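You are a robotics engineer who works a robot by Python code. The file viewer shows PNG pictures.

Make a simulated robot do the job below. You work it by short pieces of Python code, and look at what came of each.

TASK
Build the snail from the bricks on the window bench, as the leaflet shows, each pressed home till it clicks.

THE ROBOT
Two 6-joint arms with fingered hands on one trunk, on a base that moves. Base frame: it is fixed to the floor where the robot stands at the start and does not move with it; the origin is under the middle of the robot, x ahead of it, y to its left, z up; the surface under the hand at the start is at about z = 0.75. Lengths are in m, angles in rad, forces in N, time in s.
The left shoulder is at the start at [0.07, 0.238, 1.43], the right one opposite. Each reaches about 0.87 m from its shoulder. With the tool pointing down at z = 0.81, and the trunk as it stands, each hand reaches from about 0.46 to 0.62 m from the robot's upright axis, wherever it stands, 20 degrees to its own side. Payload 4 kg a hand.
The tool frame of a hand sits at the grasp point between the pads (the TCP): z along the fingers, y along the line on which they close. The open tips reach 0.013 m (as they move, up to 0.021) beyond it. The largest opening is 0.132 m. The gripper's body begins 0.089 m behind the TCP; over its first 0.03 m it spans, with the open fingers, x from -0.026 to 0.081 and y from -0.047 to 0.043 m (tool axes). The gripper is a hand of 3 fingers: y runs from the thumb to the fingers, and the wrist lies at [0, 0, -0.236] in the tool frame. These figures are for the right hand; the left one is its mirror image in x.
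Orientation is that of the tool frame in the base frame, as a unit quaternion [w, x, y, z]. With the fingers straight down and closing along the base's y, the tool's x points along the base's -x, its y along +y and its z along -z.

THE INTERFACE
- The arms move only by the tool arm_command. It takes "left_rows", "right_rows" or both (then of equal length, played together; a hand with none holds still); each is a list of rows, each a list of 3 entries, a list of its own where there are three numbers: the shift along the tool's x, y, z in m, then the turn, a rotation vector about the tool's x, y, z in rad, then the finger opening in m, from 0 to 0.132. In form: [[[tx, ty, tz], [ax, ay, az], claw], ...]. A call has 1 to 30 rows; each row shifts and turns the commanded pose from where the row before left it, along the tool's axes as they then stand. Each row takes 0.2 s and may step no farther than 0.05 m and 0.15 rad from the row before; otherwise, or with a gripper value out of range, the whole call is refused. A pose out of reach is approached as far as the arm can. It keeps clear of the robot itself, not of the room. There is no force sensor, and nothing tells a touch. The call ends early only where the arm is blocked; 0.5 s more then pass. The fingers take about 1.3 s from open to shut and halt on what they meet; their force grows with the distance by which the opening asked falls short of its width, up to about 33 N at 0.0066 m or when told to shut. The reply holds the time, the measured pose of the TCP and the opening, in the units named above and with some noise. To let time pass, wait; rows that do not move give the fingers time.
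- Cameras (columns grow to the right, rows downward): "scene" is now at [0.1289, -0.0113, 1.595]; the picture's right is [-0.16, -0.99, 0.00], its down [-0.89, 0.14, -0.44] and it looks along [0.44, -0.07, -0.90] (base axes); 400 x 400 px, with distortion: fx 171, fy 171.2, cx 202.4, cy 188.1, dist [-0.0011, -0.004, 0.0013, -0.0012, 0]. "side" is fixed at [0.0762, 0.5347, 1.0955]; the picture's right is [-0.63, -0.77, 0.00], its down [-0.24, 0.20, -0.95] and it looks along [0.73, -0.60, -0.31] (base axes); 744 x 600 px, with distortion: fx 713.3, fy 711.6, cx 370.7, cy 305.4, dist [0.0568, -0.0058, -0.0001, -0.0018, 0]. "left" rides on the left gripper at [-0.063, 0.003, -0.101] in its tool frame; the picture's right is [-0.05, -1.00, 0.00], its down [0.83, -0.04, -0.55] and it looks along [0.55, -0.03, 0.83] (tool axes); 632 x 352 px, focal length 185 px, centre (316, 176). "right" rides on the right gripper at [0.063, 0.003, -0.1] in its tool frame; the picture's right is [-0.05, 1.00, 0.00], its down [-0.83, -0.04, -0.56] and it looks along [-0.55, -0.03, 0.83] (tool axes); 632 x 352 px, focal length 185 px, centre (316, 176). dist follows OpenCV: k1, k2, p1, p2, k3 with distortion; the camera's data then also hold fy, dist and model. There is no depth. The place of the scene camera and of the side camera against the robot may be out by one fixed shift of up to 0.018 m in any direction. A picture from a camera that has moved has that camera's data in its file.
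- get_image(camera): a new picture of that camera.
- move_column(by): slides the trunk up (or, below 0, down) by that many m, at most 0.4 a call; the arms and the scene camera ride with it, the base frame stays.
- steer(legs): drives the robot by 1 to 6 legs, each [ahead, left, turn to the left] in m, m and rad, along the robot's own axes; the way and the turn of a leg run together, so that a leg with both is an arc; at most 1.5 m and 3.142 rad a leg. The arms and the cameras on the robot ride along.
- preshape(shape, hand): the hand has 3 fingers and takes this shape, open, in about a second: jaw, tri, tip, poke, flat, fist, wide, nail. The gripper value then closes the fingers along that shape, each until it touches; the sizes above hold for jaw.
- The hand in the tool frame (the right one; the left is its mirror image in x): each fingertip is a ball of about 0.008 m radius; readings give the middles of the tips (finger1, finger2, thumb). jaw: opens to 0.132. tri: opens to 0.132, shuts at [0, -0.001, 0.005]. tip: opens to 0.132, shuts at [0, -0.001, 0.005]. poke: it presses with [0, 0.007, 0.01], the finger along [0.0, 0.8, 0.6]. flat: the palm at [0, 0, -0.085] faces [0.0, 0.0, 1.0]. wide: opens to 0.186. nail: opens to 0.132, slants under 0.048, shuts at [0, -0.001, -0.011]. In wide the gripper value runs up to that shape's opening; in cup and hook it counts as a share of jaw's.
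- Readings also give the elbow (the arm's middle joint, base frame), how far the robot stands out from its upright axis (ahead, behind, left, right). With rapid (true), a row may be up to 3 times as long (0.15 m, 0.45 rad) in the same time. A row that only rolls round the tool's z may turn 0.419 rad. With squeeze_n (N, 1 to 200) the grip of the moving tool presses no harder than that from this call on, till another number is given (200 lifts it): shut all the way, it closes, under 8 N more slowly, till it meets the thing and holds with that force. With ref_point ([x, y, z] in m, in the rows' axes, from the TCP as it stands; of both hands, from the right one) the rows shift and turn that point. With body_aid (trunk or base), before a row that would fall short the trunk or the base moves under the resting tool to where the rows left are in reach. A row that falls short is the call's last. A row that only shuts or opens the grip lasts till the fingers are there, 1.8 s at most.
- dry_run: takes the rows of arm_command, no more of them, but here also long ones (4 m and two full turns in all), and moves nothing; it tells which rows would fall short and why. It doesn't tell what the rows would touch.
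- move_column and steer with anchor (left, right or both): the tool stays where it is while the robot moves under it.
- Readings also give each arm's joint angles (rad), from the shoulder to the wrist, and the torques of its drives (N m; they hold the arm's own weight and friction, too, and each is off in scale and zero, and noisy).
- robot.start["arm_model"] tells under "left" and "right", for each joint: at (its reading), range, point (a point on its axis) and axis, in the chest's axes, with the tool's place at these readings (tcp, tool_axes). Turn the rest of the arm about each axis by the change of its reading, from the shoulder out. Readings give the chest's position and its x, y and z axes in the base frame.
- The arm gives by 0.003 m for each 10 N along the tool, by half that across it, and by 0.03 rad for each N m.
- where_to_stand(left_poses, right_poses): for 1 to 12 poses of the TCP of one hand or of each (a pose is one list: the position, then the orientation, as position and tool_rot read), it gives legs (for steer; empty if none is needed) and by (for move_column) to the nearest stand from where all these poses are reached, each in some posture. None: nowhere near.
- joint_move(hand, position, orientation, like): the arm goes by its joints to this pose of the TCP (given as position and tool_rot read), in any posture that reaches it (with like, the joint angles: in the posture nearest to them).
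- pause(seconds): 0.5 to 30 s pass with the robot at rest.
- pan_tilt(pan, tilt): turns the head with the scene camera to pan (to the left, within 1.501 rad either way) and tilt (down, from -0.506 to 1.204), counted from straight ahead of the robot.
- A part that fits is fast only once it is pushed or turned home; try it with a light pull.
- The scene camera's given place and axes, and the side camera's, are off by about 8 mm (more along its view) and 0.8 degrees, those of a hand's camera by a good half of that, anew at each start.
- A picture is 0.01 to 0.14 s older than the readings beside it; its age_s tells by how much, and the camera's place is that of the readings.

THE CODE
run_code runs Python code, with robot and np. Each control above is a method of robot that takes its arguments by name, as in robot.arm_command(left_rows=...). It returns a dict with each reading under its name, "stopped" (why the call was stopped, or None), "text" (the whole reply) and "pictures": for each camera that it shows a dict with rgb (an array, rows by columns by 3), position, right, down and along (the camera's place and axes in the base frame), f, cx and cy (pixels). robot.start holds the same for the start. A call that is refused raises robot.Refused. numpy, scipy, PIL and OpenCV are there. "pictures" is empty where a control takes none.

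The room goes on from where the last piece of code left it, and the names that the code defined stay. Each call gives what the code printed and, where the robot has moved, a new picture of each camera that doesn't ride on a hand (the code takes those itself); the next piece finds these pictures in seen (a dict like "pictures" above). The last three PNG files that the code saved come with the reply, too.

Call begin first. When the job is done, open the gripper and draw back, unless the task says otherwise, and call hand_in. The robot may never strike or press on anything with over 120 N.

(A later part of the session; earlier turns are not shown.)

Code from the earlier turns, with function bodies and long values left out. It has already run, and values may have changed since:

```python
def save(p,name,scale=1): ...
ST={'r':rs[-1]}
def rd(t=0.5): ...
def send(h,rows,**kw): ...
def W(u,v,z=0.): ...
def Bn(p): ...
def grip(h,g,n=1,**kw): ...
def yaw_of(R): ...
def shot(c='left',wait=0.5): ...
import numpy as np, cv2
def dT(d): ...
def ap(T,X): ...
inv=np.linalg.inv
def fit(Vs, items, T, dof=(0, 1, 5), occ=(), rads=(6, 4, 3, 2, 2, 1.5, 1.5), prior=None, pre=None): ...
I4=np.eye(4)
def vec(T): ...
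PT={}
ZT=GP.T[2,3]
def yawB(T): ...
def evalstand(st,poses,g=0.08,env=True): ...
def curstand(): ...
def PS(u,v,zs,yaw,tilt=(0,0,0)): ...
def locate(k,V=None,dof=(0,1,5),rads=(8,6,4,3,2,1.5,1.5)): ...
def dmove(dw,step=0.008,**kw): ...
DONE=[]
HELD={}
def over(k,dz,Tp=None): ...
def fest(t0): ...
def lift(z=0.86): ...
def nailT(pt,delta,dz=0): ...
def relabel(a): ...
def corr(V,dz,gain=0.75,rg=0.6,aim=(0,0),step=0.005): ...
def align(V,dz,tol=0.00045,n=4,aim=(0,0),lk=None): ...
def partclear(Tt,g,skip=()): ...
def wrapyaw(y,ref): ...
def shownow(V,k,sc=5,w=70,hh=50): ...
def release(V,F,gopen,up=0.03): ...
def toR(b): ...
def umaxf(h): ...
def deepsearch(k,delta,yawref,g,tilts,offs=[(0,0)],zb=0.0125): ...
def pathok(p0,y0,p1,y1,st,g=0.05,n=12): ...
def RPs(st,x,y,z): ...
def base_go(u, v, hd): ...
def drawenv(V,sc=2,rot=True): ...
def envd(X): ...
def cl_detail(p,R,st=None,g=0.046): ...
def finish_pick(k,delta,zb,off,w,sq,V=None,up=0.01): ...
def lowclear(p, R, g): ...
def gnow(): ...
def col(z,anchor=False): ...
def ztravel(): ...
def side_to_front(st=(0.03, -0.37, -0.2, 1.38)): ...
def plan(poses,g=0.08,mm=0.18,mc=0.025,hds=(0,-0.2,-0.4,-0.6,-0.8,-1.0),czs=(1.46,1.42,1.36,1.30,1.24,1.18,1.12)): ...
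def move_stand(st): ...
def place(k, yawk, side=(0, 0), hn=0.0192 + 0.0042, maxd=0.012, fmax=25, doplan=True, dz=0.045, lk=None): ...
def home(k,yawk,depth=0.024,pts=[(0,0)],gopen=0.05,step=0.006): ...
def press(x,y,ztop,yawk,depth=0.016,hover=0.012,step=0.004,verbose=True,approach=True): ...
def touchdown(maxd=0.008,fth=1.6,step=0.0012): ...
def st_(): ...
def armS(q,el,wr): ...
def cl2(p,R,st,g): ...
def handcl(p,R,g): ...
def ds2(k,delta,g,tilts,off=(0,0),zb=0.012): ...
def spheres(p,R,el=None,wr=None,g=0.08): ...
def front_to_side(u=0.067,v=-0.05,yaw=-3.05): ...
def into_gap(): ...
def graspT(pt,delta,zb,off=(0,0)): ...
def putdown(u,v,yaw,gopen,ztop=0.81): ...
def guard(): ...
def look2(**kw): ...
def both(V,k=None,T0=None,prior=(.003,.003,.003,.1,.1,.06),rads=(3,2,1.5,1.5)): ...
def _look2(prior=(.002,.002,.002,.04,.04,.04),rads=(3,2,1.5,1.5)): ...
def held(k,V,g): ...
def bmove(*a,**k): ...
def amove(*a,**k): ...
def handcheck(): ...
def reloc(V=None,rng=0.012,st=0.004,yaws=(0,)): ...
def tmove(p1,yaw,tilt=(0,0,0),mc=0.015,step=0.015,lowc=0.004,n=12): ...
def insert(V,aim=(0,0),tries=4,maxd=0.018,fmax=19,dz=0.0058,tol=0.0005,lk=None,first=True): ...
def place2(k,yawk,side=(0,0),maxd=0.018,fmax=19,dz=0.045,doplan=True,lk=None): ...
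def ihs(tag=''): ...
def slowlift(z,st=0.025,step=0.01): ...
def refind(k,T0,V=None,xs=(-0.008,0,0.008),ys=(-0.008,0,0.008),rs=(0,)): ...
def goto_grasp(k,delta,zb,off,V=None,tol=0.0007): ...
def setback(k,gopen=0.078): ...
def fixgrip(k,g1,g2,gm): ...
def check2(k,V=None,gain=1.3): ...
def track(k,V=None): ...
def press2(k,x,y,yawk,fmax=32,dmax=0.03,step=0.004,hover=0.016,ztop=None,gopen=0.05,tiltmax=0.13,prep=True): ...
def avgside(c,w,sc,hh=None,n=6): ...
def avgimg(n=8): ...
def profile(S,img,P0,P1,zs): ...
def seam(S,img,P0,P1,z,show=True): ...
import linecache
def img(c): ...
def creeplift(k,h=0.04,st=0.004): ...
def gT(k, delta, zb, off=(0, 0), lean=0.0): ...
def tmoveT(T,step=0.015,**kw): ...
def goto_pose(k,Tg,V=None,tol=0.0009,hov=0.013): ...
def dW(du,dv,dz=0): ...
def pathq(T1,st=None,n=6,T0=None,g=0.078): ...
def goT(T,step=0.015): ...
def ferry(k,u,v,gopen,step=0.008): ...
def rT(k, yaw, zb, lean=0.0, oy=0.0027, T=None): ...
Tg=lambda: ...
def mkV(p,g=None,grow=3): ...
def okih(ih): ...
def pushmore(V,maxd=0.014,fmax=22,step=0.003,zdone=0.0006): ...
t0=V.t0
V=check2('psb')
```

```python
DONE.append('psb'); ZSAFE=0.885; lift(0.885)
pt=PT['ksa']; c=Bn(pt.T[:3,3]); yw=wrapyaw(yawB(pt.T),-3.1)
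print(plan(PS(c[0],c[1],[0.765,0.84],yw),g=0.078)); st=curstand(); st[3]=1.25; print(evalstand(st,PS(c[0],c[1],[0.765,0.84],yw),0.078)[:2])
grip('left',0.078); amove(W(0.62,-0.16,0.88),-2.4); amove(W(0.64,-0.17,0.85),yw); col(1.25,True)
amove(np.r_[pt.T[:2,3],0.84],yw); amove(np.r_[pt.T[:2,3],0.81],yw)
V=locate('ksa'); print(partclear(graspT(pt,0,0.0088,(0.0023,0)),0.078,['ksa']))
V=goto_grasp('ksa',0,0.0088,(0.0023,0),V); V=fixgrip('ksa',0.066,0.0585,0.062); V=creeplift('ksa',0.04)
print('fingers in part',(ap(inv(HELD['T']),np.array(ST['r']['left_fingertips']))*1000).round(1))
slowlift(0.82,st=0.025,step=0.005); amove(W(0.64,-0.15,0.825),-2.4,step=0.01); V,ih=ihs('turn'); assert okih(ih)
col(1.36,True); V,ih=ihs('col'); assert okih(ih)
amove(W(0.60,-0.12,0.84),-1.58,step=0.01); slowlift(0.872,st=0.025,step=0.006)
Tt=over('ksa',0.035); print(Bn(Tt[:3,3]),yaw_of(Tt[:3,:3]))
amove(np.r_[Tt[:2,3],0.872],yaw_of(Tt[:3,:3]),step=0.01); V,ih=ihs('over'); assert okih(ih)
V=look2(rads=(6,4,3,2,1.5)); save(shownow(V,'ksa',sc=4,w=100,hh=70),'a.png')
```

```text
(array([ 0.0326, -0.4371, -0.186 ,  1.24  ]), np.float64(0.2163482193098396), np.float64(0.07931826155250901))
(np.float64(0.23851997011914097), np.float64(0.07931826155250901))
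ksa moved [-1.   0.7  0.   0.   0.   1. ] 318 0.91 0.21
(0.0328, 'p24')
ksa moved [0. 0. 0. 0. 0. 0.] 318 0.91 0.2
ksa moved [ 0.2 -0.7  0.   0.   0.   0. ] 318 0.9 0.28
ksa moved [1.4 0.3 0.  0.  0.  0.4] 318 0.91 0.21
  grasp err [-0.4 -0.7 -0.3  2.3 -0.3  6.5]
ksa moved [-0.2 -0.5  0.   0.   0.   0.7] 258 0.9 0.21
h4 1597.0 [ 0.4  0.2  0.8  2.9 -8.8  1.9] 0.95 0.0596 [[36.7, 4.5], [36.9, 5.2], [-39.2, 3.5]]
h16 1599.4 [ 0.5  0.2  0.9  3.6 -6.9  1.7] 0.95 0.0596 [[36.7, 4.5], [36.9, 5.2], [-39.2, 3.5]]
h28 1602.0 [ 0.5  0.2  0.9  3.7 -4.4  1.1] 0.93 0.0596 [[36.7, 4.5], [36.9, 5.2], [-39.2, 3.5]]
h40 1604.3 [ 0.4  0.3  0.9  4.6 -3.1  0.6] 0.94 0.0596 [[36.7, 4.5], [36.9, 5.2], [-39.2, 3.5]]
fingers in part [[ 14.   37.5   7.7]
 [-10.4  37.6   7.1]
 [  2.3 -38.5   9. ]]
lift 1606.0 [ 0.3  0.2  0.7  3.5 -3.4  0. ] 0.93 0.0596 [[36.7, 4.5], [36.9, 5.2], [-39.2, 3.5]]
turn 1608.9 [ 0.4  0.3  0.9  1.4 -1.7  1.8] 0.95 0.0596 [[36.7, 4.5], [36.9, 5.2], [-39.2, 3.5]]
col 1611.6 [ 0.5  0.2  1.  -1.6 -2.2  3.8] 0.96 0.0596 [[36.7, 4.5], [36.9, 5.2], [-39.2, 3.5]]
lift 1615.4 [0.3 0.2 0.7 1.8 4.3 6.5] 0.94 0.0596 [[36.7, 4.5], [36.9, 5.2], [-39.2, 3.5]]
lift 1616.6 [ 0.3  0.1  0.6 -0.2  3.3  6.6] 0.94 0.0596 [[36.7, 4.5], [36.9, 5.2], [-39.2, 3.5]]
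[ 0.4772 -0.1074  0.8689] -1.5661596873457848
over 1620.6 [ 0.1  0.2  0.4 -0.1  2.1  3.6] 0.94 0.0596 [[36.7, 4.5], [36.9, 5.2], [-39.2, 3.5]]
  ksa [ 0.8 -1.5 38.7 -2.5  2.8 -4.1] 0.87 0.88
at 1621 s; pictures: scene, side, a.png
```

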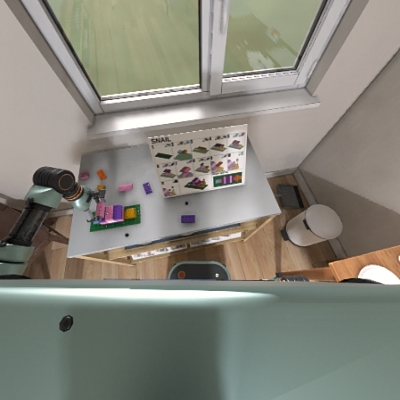

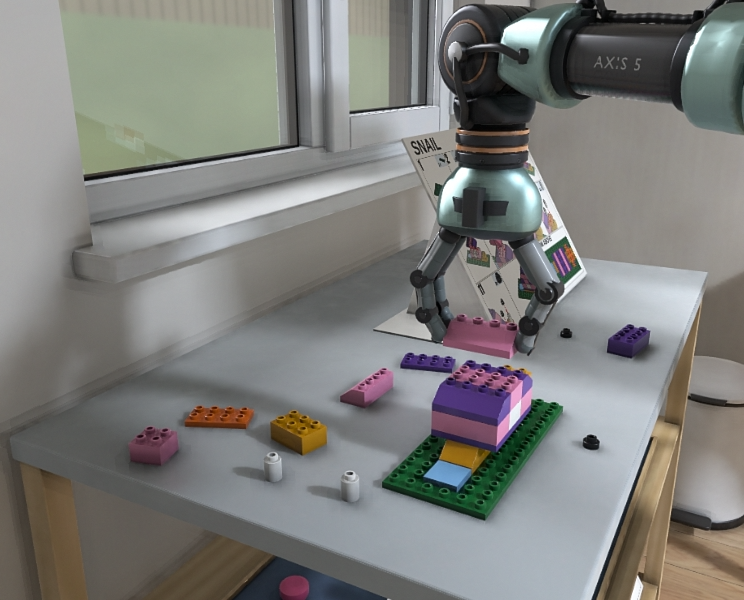

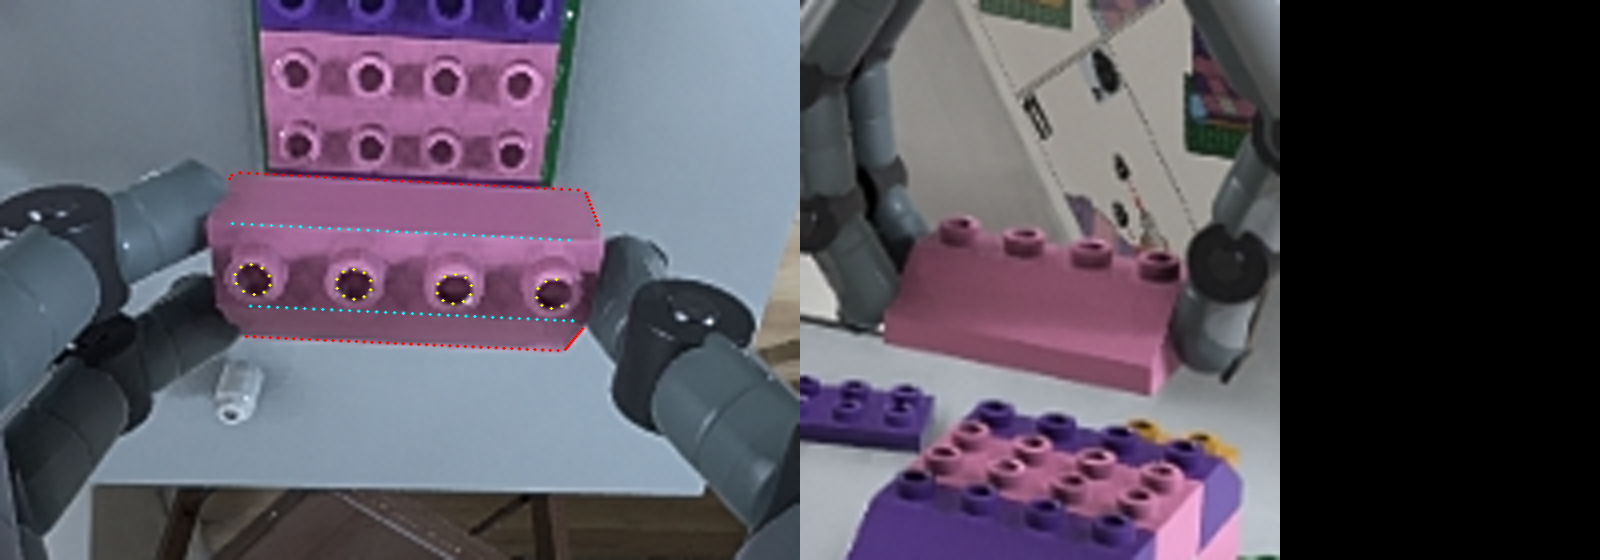

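```python
corr(V,0.014,gain=1,rg=1); V=look2()
V=insert(V,maxd=0.006,fmax=5)
def tighten_push(V,g,fmax=24,maxd=0.018):
    assert V.err[2]<0.0038 and np.hypot(*V.err[:2])<0.0007
    t0=V.t0; grip('left',g); send('left',[[[0,0,0],[0,0,0],g]]*2); HELD['w']=ST['r']['left_grip_width']; print(HELD['w'])
    V=look2(); V.t0=t0
    return pushmore(V,maxd=maxd,fmax=fmax,zdone=0.00025)
V=tighten_push(V,0.051)
save(shownow(V,'ksa',sc=4,w=100,hh=70),'a.png'); print(V.err*1000,V.F)
```

```text
ksa [ 0.4  0.6 14.2 -2.9  4.9  4.8] 0.84 0.89
  ksa [-0.4 -0.1  6.4  6.4  1.9  5. ] 0.83 0.92
  ksa [-0.8  0.6  4.1  4.4  4.4  5.2] 0.83 0.91
    d 2 F 1.5
  ksa [-0.1  0.1  3.5  4.3  4.3  0.1] 0.82 0.91
    d 4 F 3.4
  ksa [-0.1  0.1  3.3  3.9 12.4  0.1] 0.83 0.91
    d 6 F 6.3
0.0572
  ksa [-0.1  0.1  3.3  1.5 12.7 -0.6] 0.82 0.91
  ksa [-0.1  0.1  3.1 -0.3 18.1 -0.3] 0.84 0.91
    d 3 F 8.9
  ksa [-0.   0.1  2.6 -0.5 32.7  0.2] 0.85 0.92
      plate [-0.6  0.3 -0.1 -0.2] inhand [-0.1  0.5  2.8 -9.7 30.2  1.2] 0.0572
    d 6 F 13.6
  ksa [-0.3  0.1  0.4  0.9 35.5 -1. ] 0.85 0.9
      plate [-0.   0.1  0.1  1.3] inhand [-0.3  0.5  2.8 -5.3 35.9  1.6] 0.0572
    d 9 F 13.7
  ksa [-0.3  0.2  0.   1.5 16.  -2.8] 0.8 0.91
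      plate [-0.  -0.6  0.5 -0.6] inhand [-0.2  0.5  3.1 -6.8 16.3 -0. ] 0.0572
    d 12 F 18.8
[-0.2819  0.1852  0.0118  1.4934 15.9508 -2.8233] 18.838154614430135
at 1634 s; pictures: scene, side, a.png
```

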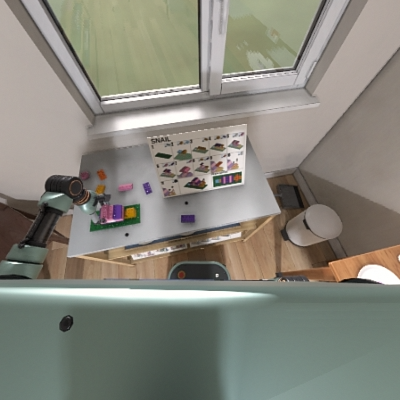

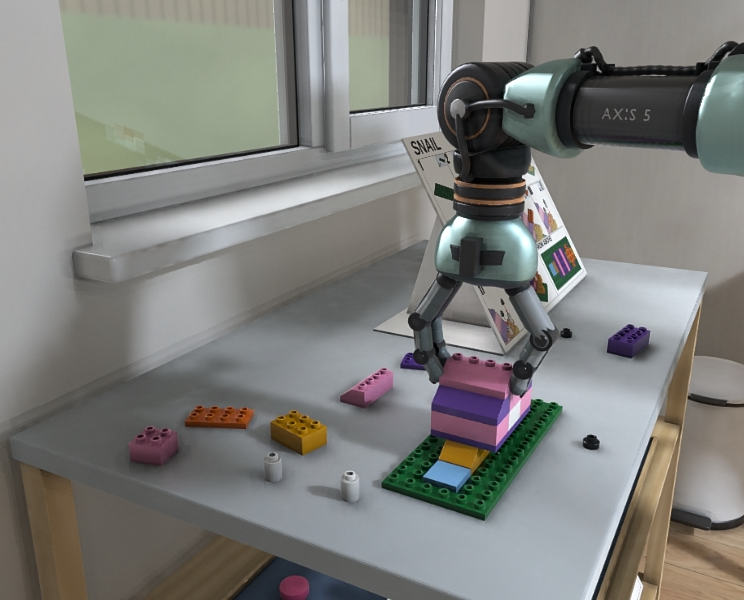

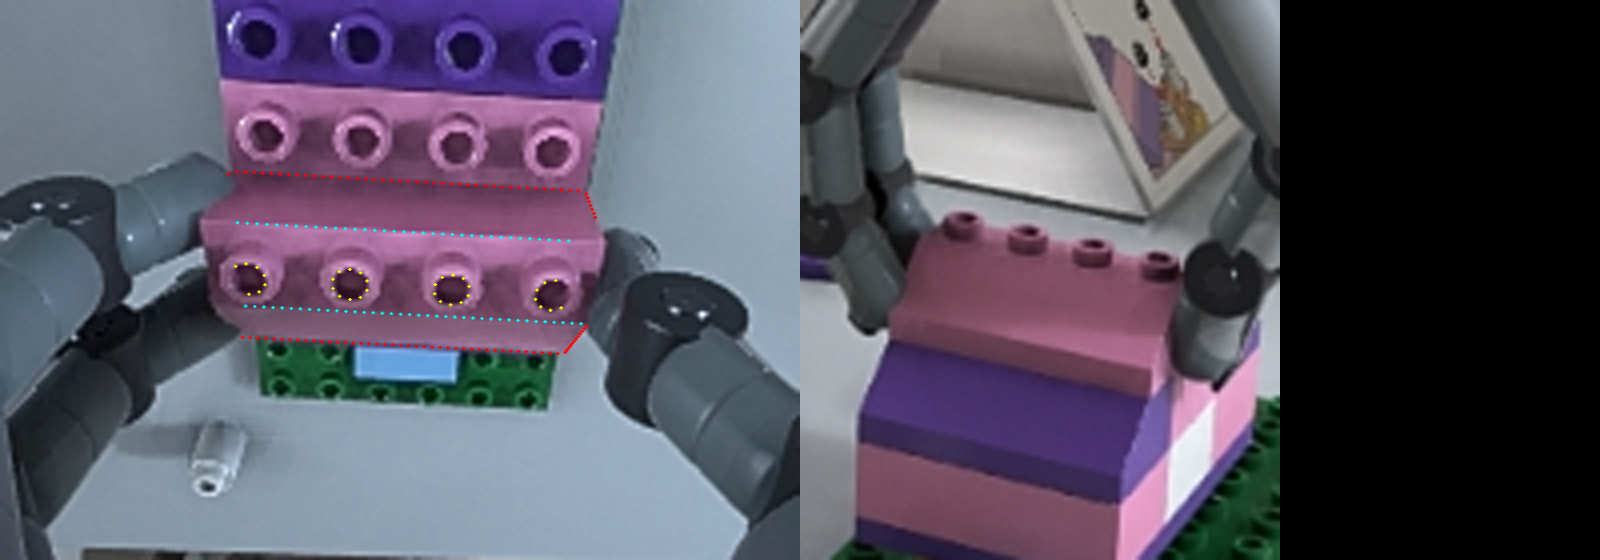

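```python
t0=V.t0; dmove([0,0,-0.004],0.002); rd(); F=fest(t0); print(F)
dmove([0,0,max(0,F-3)/1600],0.003); grip('left',0.08); HELD.clear(); dmove([0,0,0.036],0.008)
V=check2('ksa'); save(V.img,'a.png'); print(V.err*1000)
im_=avgimg()
for P0,P1 in [((-0.0317,-0.025),(-0.0317,0.025)),((-0.029,-0.0317),(-0.019,-0.0317))]: seam(V.S,im_,P0,P1,0.0704)
```

```text
26.080278792397777
ksa plate [1.7 0.2 0.9 0.9] 0.91
  ksa [ 0.   0.  -0.  -1.2  9.2 -1.7] 0.83 0.9
  ksa [ 0.   0.1 -0.  -1.   9.  -1.6] 0.84 0.9
  ksa [ 0.1 -0.   0.2 -2.8 10.8  0.3] 0.71 0.9
[ 0.0096  0.0535 -0.0378 -1.0259  9.0497 -1.5906]
seam 70.4 at +0.60 mm [206, 201, 195, 188, 182, 179, 188, 204, 217, 224, 228, 231, 234]
seam 70.4 at +0.18 mm [392, 389, 386, 389, 402, 435, 485, 539, 583, 610, 621, 620, 618]
at 1639 s; pictures: scene, side, a.png
```

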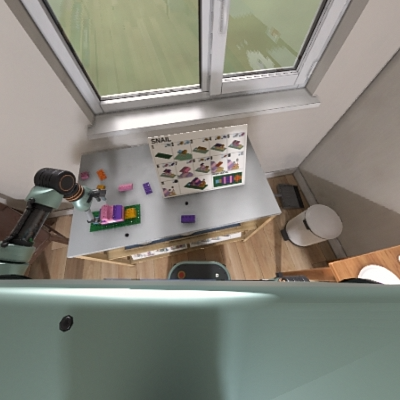

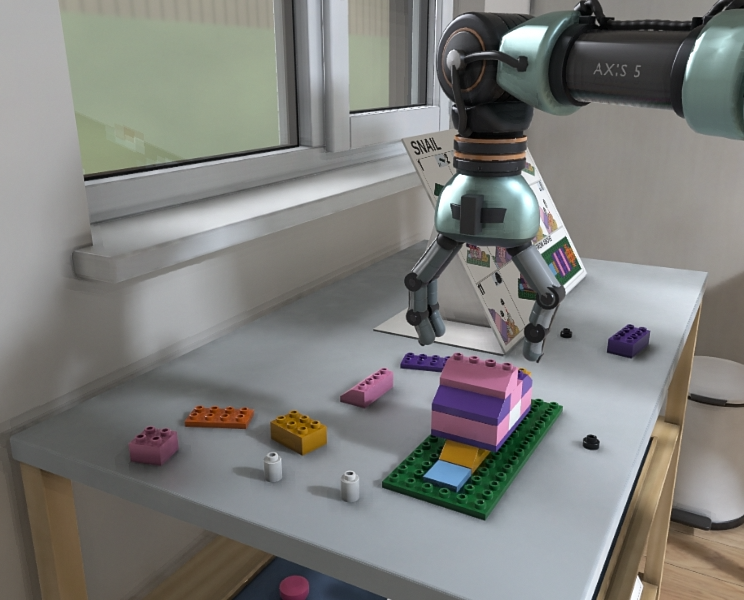

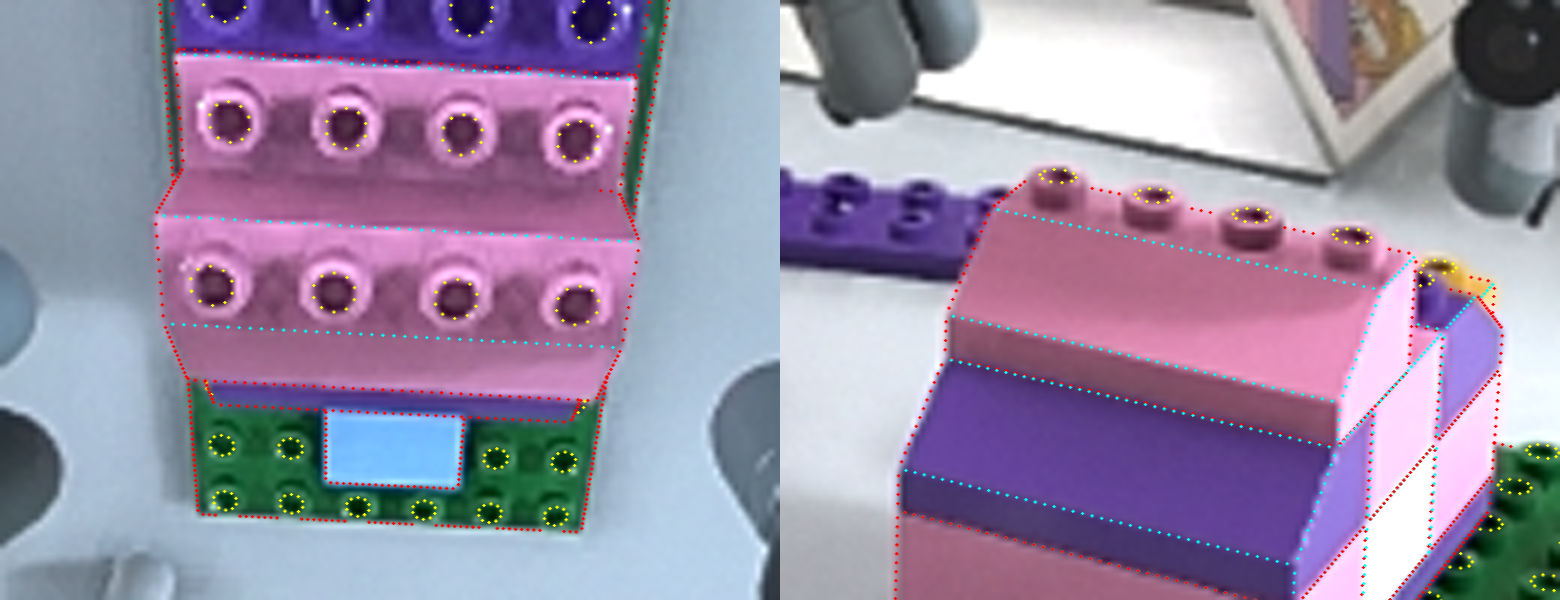

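```python
DONE.append('ksa'); lift(0.895); print(ztravel())
pt=PT['ksb']; c=Bn(pt.T[:3,3]); yw=wrapyaw(yawB(pt.T)+np.pi,0)
st=curstand(); st[3]=1.31; print(evalstand(st,PS(c[0],c[1],[0.765,0.87],yw),0.078)[:2])
grip('left',0.078); amove(W(0.60,-0.15,0.89),-0.8); amove(np.r_[pt.T[:2,3],0.86],yw); col(1.31,True)
amove(np.r_[pt.T[:2,3],0.81],yw)
V=locate('ksb'); print(partclear(graspT(pt,np.pi,0.0088,(0.0023,0)),0.078,['ksb']))
V=goto_grasp('ksb',np.pi,0.0088,(0.0023,0),V); V=fixgrip('ksb',0.066,0.0585,0.062); V=creeplift('ksb',0.04)
print('fingers in part',(ap(inv(HELD['T']),np.array(ST['r']['left_fingertips']))*1000).round(1))
slowlift(0.82,st=0.025,step=0.005); amove(W(0.62,-0.15,0.825),-1.57,step=0.01); V,ih=ihs('turn'); assert okih(ih)
col(1.36,True); V,ih=ihs('col'); assert okih(ih)
slowlift(0.88,st=0.03,step=0.006)
Tt=over('ksb',0.045); print(Bn(Tt[:3,3]),yaw_of(Tt[:3,:3]))
amove(np.r_[Tt[:2,3],0.88],yaw_of(Tt[:3,:3]),step=0.01); V,ih=ihs('over'); assert okih(ih)
V=look2(rads=(6,4,3,2,1.5)); save(shownow(V,'ksb',sc=4,w=100,hh=70),'a.png')
```

```text
0.8846143631794124
(np.float64(0.1873725925558538), np.float64(0.11344861425067392))
ksb moved [ 2.   0.5  0.   0.   0.  -1.7] 302 0.97 0.15
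(0.024, 'p24')
ksb moved [0. 0. 0. 0. 0. 0.] 302 0.97 0.15
ksb moved [ 0.3 -0.7  0.   0.   0.   1.2] 294 0.97 0.13
ksb moved [-1.1  0.6  0.   0.   0.  -0.8] 286 0.98 0.11
  grasp err [-0.1 -0.5 -1.   0.1 -0.4  3.2]
ksb moved [ 1.2  1.2  0.   0.   0.  -0.1] 287 0.98 0.13
  grasp err [ 0.2  0.1 -0.2  3.4  6.6 -4. ]
ksb moved [-0.1  0.5  0.   0.   0.  -2.6] 248 0.99 0.12
h4 1656.4 [ -0.1  -0.1   0.3   0.6 -10.3  -3.3] 0.98 0.0595 [[38.8, 6.1], [38.0, 5.3], [-39.3, 4.4]]
h16 1658.9 [ -0.1  -0.2   0.3  -0.4 -10.1  -4.7] 0.99 0.0598 [[38.8, 6.1], [38.0, 5.3], [-39.3, 4.4]]
h28 1661.0 [ -0.1  -0.2   0.3   0.3 -10.1  -3.1] 0.99 0.0598 [[38.8, 6.1], [38.0, 5.3], [-39.3, 4.4]]
h40 1663.5 [  0.   -0.2   0.2   3.  -14.8  -3.3] 0.98 0.0598 [[38.8, 6.1], [38.0, 5.3], [-39.3, 4.4]]
fingers in part [[ -9.4 -39.    7.6]
 [ 14.6 -38.2   7.9]
 [  1.7  39.1   8.7]]
lift 1665.2 [ -0.1  -0.2   0.3   2.2 -12.7  -4. ] 0.98 0.0598 [[38.8, 6.1], [38.0, 5.3], [-39.3, 4.4]]
turn 1668.7 [-0.2 -0.   0.2 12.1  0.3  2.7] 0.95 0.0598 [[38.8, 6.1], [38.0, 5.3], [-39.3, 4.4]]
col 1670.5 [-0.1 -0.   0.2 13.6  0.4  3.3] 0.93 0.0598 [[38.8, 6.1], [38.0, 5.3], [-39.3, 4.4]]
lift 1672.2 [-0.1 -0.1  0.2 12.   0.5  2.7] 0.96 0.0598 [[38.8, 6.1], [38.0, 5.3], [-39.3, 4.4]]
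lift 1673.9 [-0.2 -0.1  0.2 12.3  1.9  3.5] 0.96 0.0598 [[38.8, 6.1], [38.0, 5.3], [-39.3, 4.4]]
[ 0.4772 -0.136   0.8795] -1.566720680444495
over 1678.0 [-0.3  0.2  0.3 -8.6  8.6  0.2] 0.91 0.0597 [[37.5, 5.6], [36.8, 4.9], [-39.3, 4.4]]
  ksb [ -0.7   0.7  45.8 -11.5   0.8  -2.5] 0.81 0.89
at 1678 s; pictures: scene, side, a.png
```

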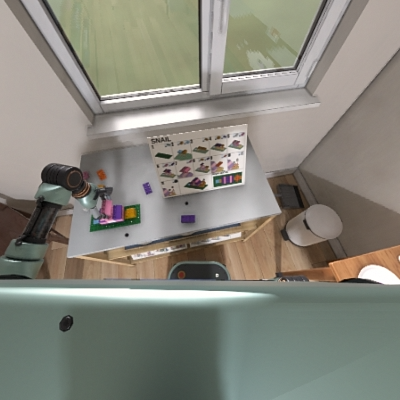

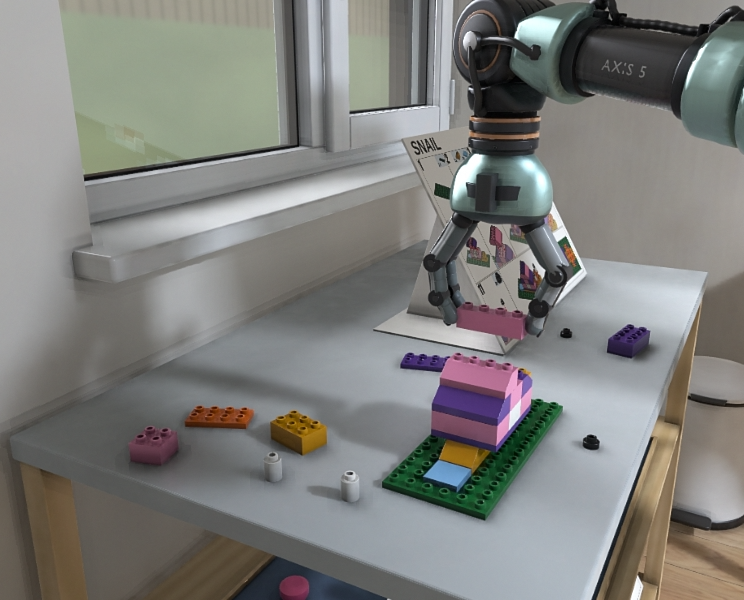

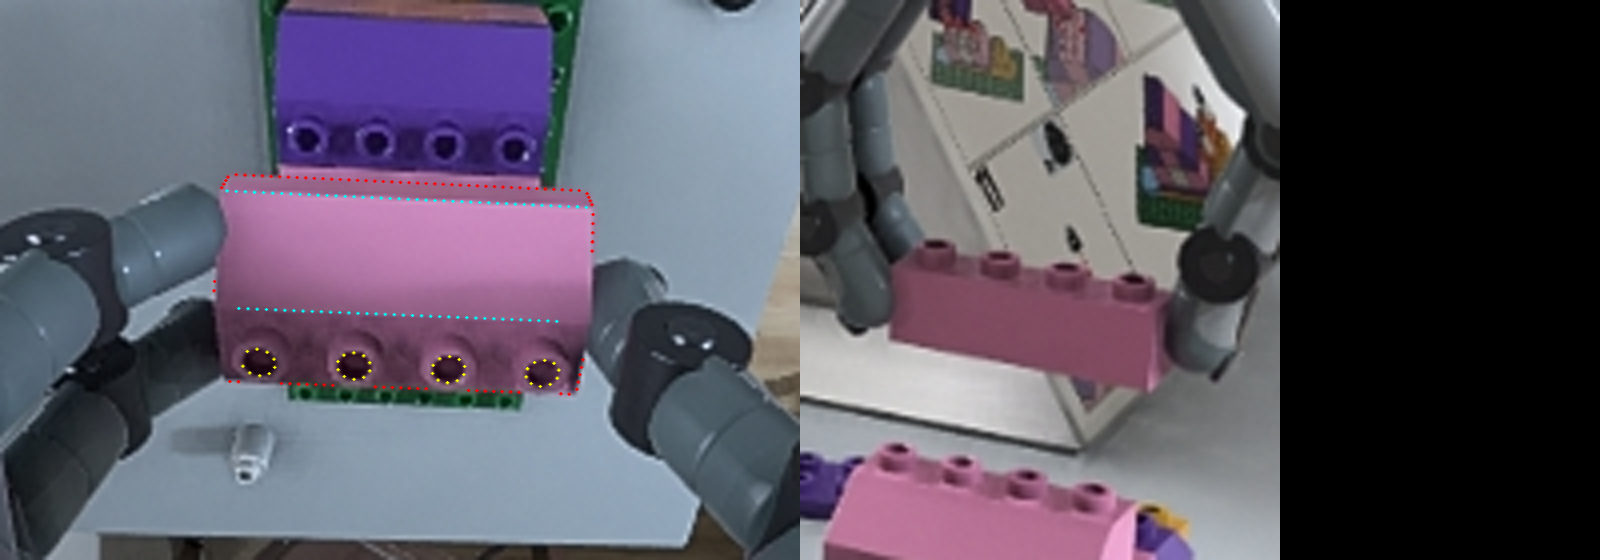

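```python
s=np.array([-1.,0])
corr(V,0.03,gain=1,rg=1,aim=s*0.002); V=look2()
V=align(V,0.0262,aim=s*0.0018,tol=0.001,n=2); V=align(V,0.016,aim=s*0.0015,tol=0.001,n=1); V=align(V,0.010,aim=s*0.001,tol=0.001,n=1)
V=insert(V,aim=s*0.0001,maxd=0.006,fmax=5)
V=tighten_push(V,0.051)
save(shownow(V,'ksb',sc=4,w=100,hh=70),'a.png'); print(V.err*1000,V.F)
```

```text
ksb [-1.6  1.5 29.1 -4.7  0.8 -4.4] 0.82 0.89
  ksb [-1.7  0.4 26.2 11.   3.4 -0.8] 0.87 0.89
  ksb [-1.1 -0.4 16.   1.7  7.6 -1. ] 0.85 0.9
  ksb [-1.3 -1.3 10.2  0.8  1.7 -1.4] 0.89 0.9
  ksb [ 0.   0.3  5.5  1.   4.  -4.4] 0.91 0.91
  ksb [ 0.1 -0.2  4.8  0.9  1.4 -3.8] 0.89 0.9
    d 2 F -0.6
  ksb [ 0.  -0.1  3.4  0.5  1.5 -1.8] 0.87 0.9
    d 4 F 0.6
  ksb [ 0.  -0.1  3.3  0.4  1.2 -1.6] 0.87 0.9
    d 6 F 5.3
0.057
  ksb [ 0.  -0.   3.3  3.6  0.9 -2.3] 0.88 0.9
  ksb [-0.  -0.1  3.2  4.4  4.8 -1.9] 0.89 0.91
    d 3 F 4.5
  ksb [-0.  -0.1  3.   2.   6.2 -1. ] 0.86 0.9
      plate [ 0.6 -0.1  0.1 -0.3] inhand [ 0.  -0.6  2.6 -1.  24.3  1.6] 0.0568
    d 6 F 10.2
  ksb [ 0.  -0.1  2.8  0.6  5.2 -3.1] 0.84 0.91
      plate [-0.7  0.5  0.4  0.3] inhand [ 0.1 -0.6  2.9 -0.8 23.9 -0.1] 0.0568
    d 9 F 14.9
  ksb [-0.1 -0.1 -0.   1.6  9.2 -1.8] 0.86 0.91
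      plate [ 0.8  0.  -0.8  1.3] inhand [ 0.  -0.5  3.1  0.5 27.6  1.2] 0.0568
    d 12 F 17.0
[-0.0782 -0.063  -0.028   1.5658  9.231  -1.7722] 17.01419280931562
at 1695 s; pictures: scene, side, a.png
```

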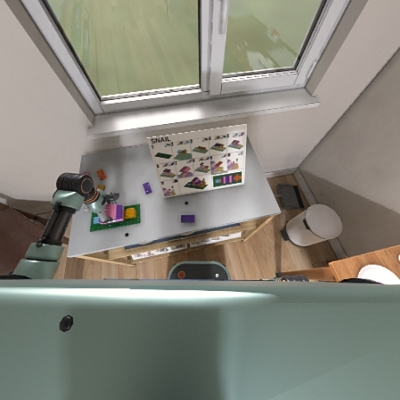

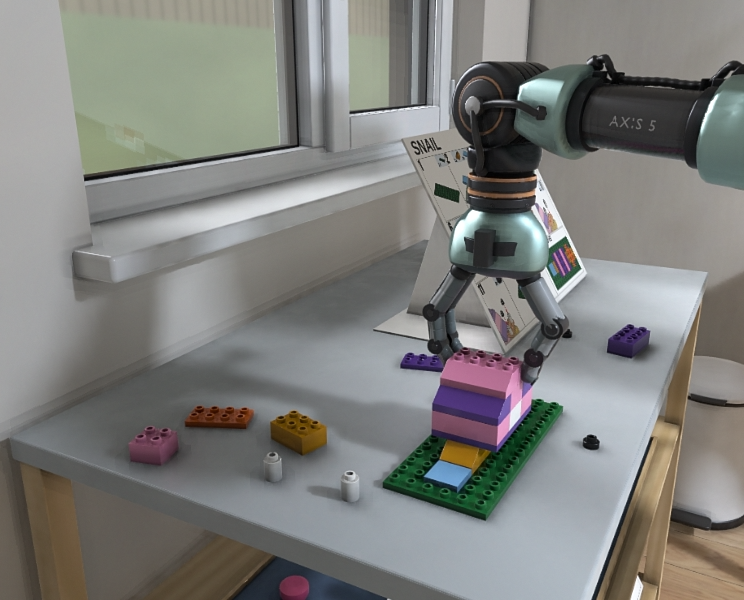

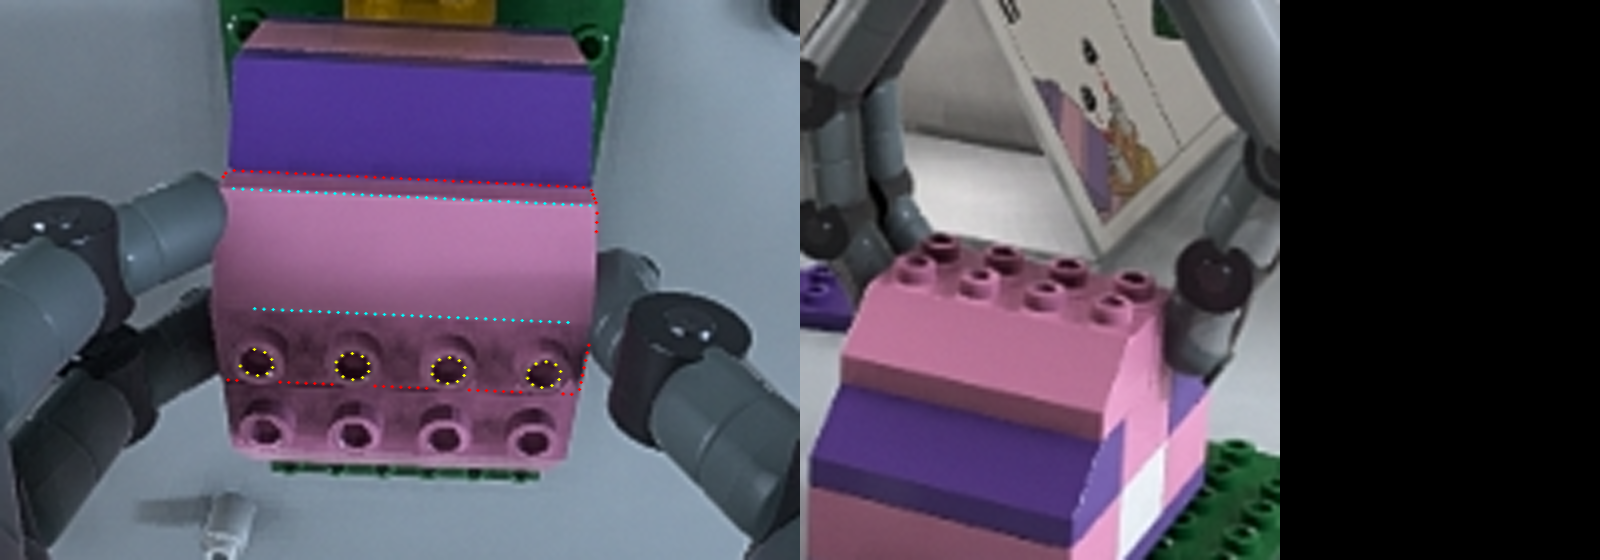

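```python
t0=V.t0; dmove([0,0,-0.005],0.002); rd(); F=fest(t0); print(F)
dmove([0,0,max(0,F-3)/1600],0.003); grip('left',0.08); HELD.clear(); dmove([0,0,0.036],0.008)
V=check2('ksb'); save(V.img,'a.png'); print(V.err*1000); DONE.append('ksb')
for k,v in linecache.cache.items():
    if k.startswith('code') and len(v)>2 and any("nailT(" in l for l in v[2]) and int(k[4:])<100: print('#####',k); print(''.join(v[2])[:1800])
```

```text
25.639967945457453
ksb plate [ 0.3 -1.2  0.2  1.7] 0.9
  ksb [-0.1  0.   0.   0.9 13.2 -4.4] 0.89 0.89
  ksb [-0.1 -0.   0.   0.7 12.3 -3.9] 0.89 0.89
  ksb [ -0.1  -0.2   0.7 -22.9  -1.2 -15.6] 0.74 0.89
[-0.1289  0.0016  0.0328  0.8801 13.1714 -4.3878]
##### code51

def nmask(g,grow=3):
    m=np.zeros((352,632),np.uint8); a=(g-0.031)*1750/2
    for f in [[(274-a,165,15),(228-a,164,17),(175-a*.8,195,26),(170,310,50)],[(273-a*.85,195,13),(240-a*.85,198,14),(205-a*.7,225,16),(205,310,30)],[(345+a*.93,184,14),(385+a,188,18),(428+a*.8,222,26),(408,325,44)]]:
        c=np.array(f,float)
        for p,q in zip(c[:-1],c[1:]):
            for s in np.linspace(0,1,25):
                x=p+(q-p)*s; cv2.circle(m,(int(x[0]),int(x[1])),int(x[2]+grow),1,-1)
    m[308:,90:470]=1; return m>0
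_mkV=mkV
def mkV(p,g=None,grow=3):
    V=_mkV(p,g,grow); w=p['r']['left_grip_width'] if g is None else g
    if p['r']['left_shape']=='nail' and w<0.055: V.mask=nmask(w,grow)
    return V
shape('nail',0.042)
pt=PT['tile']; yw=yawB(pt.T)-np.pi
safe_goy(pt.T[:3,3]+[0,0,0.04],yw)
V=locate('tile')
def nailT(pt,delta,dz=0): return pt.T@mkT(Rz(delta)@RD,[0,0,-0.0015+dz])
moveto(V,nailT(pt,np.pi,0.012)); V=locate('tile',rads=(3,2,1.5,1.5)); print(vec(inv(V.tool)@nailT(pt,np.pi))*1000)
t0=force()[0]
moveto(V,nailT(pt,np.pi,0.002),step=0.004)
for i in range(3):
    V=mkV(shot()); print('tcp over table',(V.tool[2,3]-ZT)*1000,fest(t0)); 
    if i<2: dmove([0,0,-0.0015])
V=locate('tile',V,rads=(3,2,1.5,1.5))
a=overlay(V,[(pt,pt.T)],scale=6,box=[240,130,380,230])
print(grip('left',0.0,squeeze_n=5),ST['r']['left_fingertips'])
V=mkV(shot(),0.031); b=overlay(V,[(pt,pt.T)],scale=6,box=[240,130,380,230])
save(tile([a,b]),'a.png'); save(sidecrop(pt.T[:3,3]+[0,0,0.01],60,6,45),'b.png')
at 1701 s; pictures: scene, side, a.png
```

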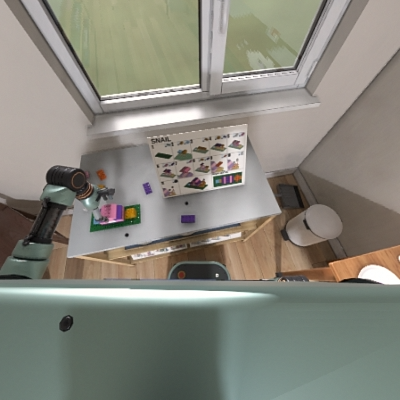

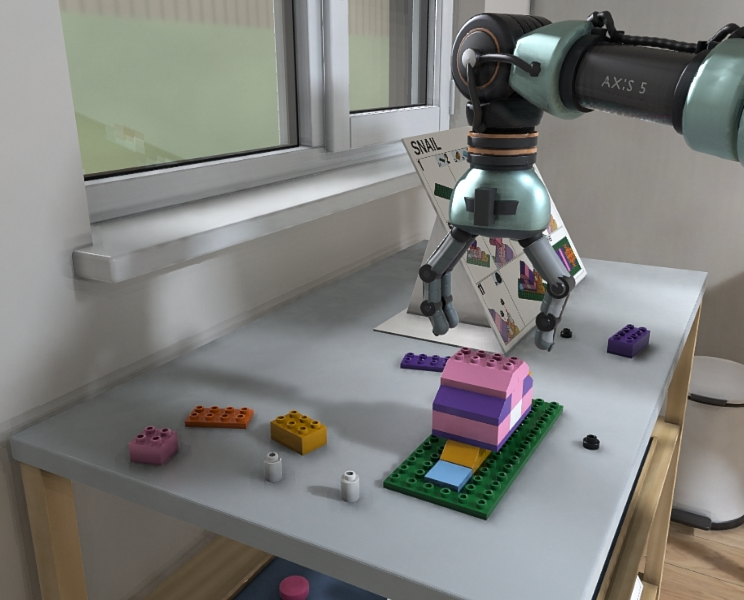

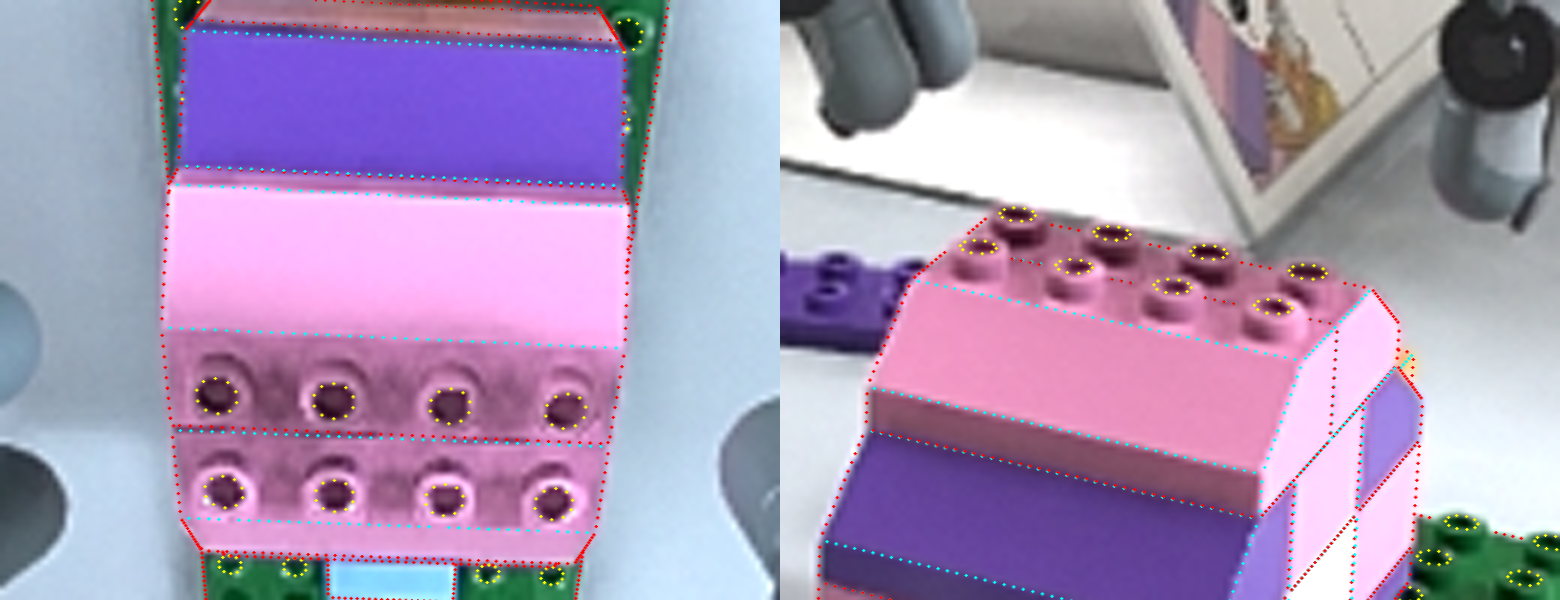

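```python
ZSAFE=0.89; lift(0.895)
pt=PT['y3']; c=Bn(pt.T[:3,3]); yw=wrapyaw(yawB(pt.T)+np.pi,-3.1)
st=curstand(); st[3]=1.31; print(evalstand(st,PS(c[0],c[1],[0.765,0.87],yw),0.078)[:2])
grip('left',0.046); amove(W(0.60,-0.08,0.89),-2.4); amove(np.r_[pt.T[:2,3],0.86],yw); col(1.31,True)
amove(np.r_[pt.T[:2,3],0.81],yw)
V=locate('y3'); print(partclear(graspT(pt,np.pi,0.0105,(0.007,0)),0.046,['y3']))
V=goto_grasp('y3',np.pi,0.0105,(0.007,0),V); V=fixgrip('y3',0.034,0.023,0.03); V=creeplift('y3',0.04)
print('fingers in part',(ap(inv(HELD['T']),np.array(ST['r']['left_fingertips']))*1000).round(1))
slowlift(0.82,st=0.025,step=0.005); amove(W(0.60,-0.17,0.825),-1.57,step=0.012); V,ih=ihs('turn'); assert okih(ih)
relabel(np.pi); Tt=over('y3',0.04); print(Bn(Tt[:3,3]),yaw_of(Tt[:3,:3]))
c=Bn(Tt[:3,3]); print(plan(PS(c[0],c[1],[0.79,0.86],-1.57),g=0.03))
save(shownow(V,'y3',sc=4,w=100,hh=70),'a.png')
```

```text
(np.float64(0.263336723401743), np.float64(0.1766707480434594))
y3 moved [-1.   0.2  0.   0.   0.   2.7] 276 0.97 0.13
(0.0249, 'wrb')
y3 moved [-0. -0.  0.  0.  0. -0.] 276 0.97 0.13
y3 moved [ 0.5 -0.8  0.   0.   0.  -0.4] 270 0.96 0.14
y3 moved [-0.1  0.1  0.   0.   0.  -0.6] 270 0.93 0.32
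  grasp err [0.8 0.2 0.6 0.1 2.5 1. ]
y3 moved [-0.   0.2  0.   0.   0.   0.7] 270 0.94 0.34
  grasp err [-0.1 -0.4  0.4  0.2  3.1  1.1]
y3 moved [ 0.1 -1.1  0.   0.   0.   8.6] 228 0.71 0.46
h4 1719.4 [-0.9  0.3  2.1 20.5  2.7  0.2] 0.94 0.0281 [[21.9, 5.3], [21.3, 4.5], [-21.6, 2.9]]
h16 1721.8 [-0.9  0.9 -0.3 55.5 95.  15. ] 0.46 0.0281 [[21.9, 5.3], [21.3, 4.5], [-21.6, 2.9]]
Traceback (most recent call last):
  File "code187", line 7, in <module>
    V=goto_grasp('y3',np.pi,0.0105,(0.007,0),V); V=fixgrip('y3',0.034,0.023,0.03); V=creeplift('y3',0.04)
                                                                                     ~~~~~~~~~^^^^^^^^^^^
  File "code151", line 6, in creeplift
    if not okih(ih): raise RuntimeError('slipping')
                     ^^^^^^^^^^^^^^^^^^^^^^^^^^^^^^
RuntimeError: slipping
at 1722 s; pictures: scene, side
```

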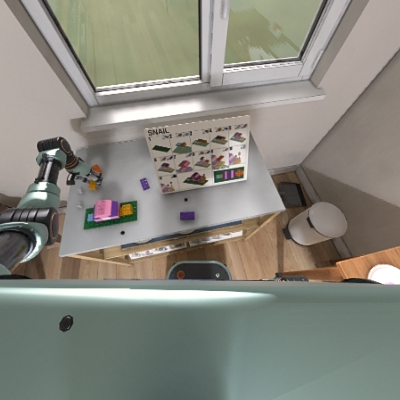

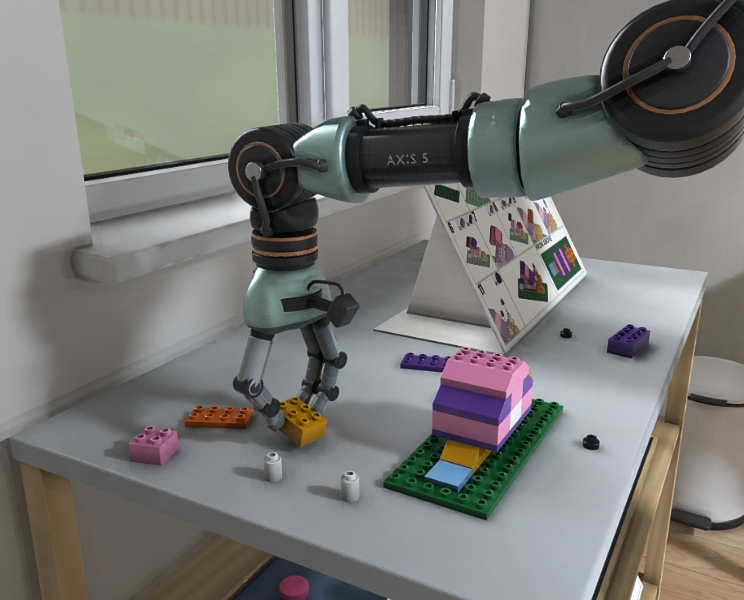

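```python
def refit_hand(k):
    V=mkV(shot(),HELD['g']); pt=PT[k]; best=[]; T0=V.tool@HELD['T0']
    for dz in (-0.005,-0.002):
      for ry in (-0.2,0,0.2):
        for rx in (-0.15,0,0.15):
            T,info=fit([V],[(pt,I4)],T0@dT([0,0,dz,rx,ry,0]),dof=range(6),rads=(4,3,2,1.5),prior=[.005,.005,.005,.2,.2,.2]); best.append((info['inl'],T))
    best.sort(key=lambda x:-x[0]); print([(b[0],(vec(inv(T0)@b[1])*1000).round(0)) for b in best[:2]])
    pt.T=best[0][1]; HELD['T']=inv(V.tool)@pt.T; return V
V=refit_hand('y3'); im1=shownow(V,'y3',sc=4,w=100,hh=70)
Cq=np.array([[x,y,0] for x in(-pt.a,pt.a) for y in(-pt.b,pt.b)]); print((ap(pt.T,Cq)[:,2]-ZT)*1000)
V=setback('y3',0.046); save(im1,'a.png')
```

```text
[(0.96, array([   2.,    1.,   -3.,   36., -183.,   -1.])), (0.96, array([   2.,    1.,   -3.,   34., -183.,   -1.]))]
[ 8.1963  9.3407 16.8426 17.987 ]
low 1723.5 [   1.6    0.7   -2.8   26.2 -179.8    0. ] 0.96 0.0282 [[20.9, 5.1], [21.3, 4.5], [-21.6, 2.9]]
[(0.98, array([-2.,  0.,  0.,  0.,  0.,  1.]))]
y3 moved [-0. -0.  0.  0.  0. -0.] 273 0.98 0.16
at 1726 s; pictures: scene, side, a.png
```

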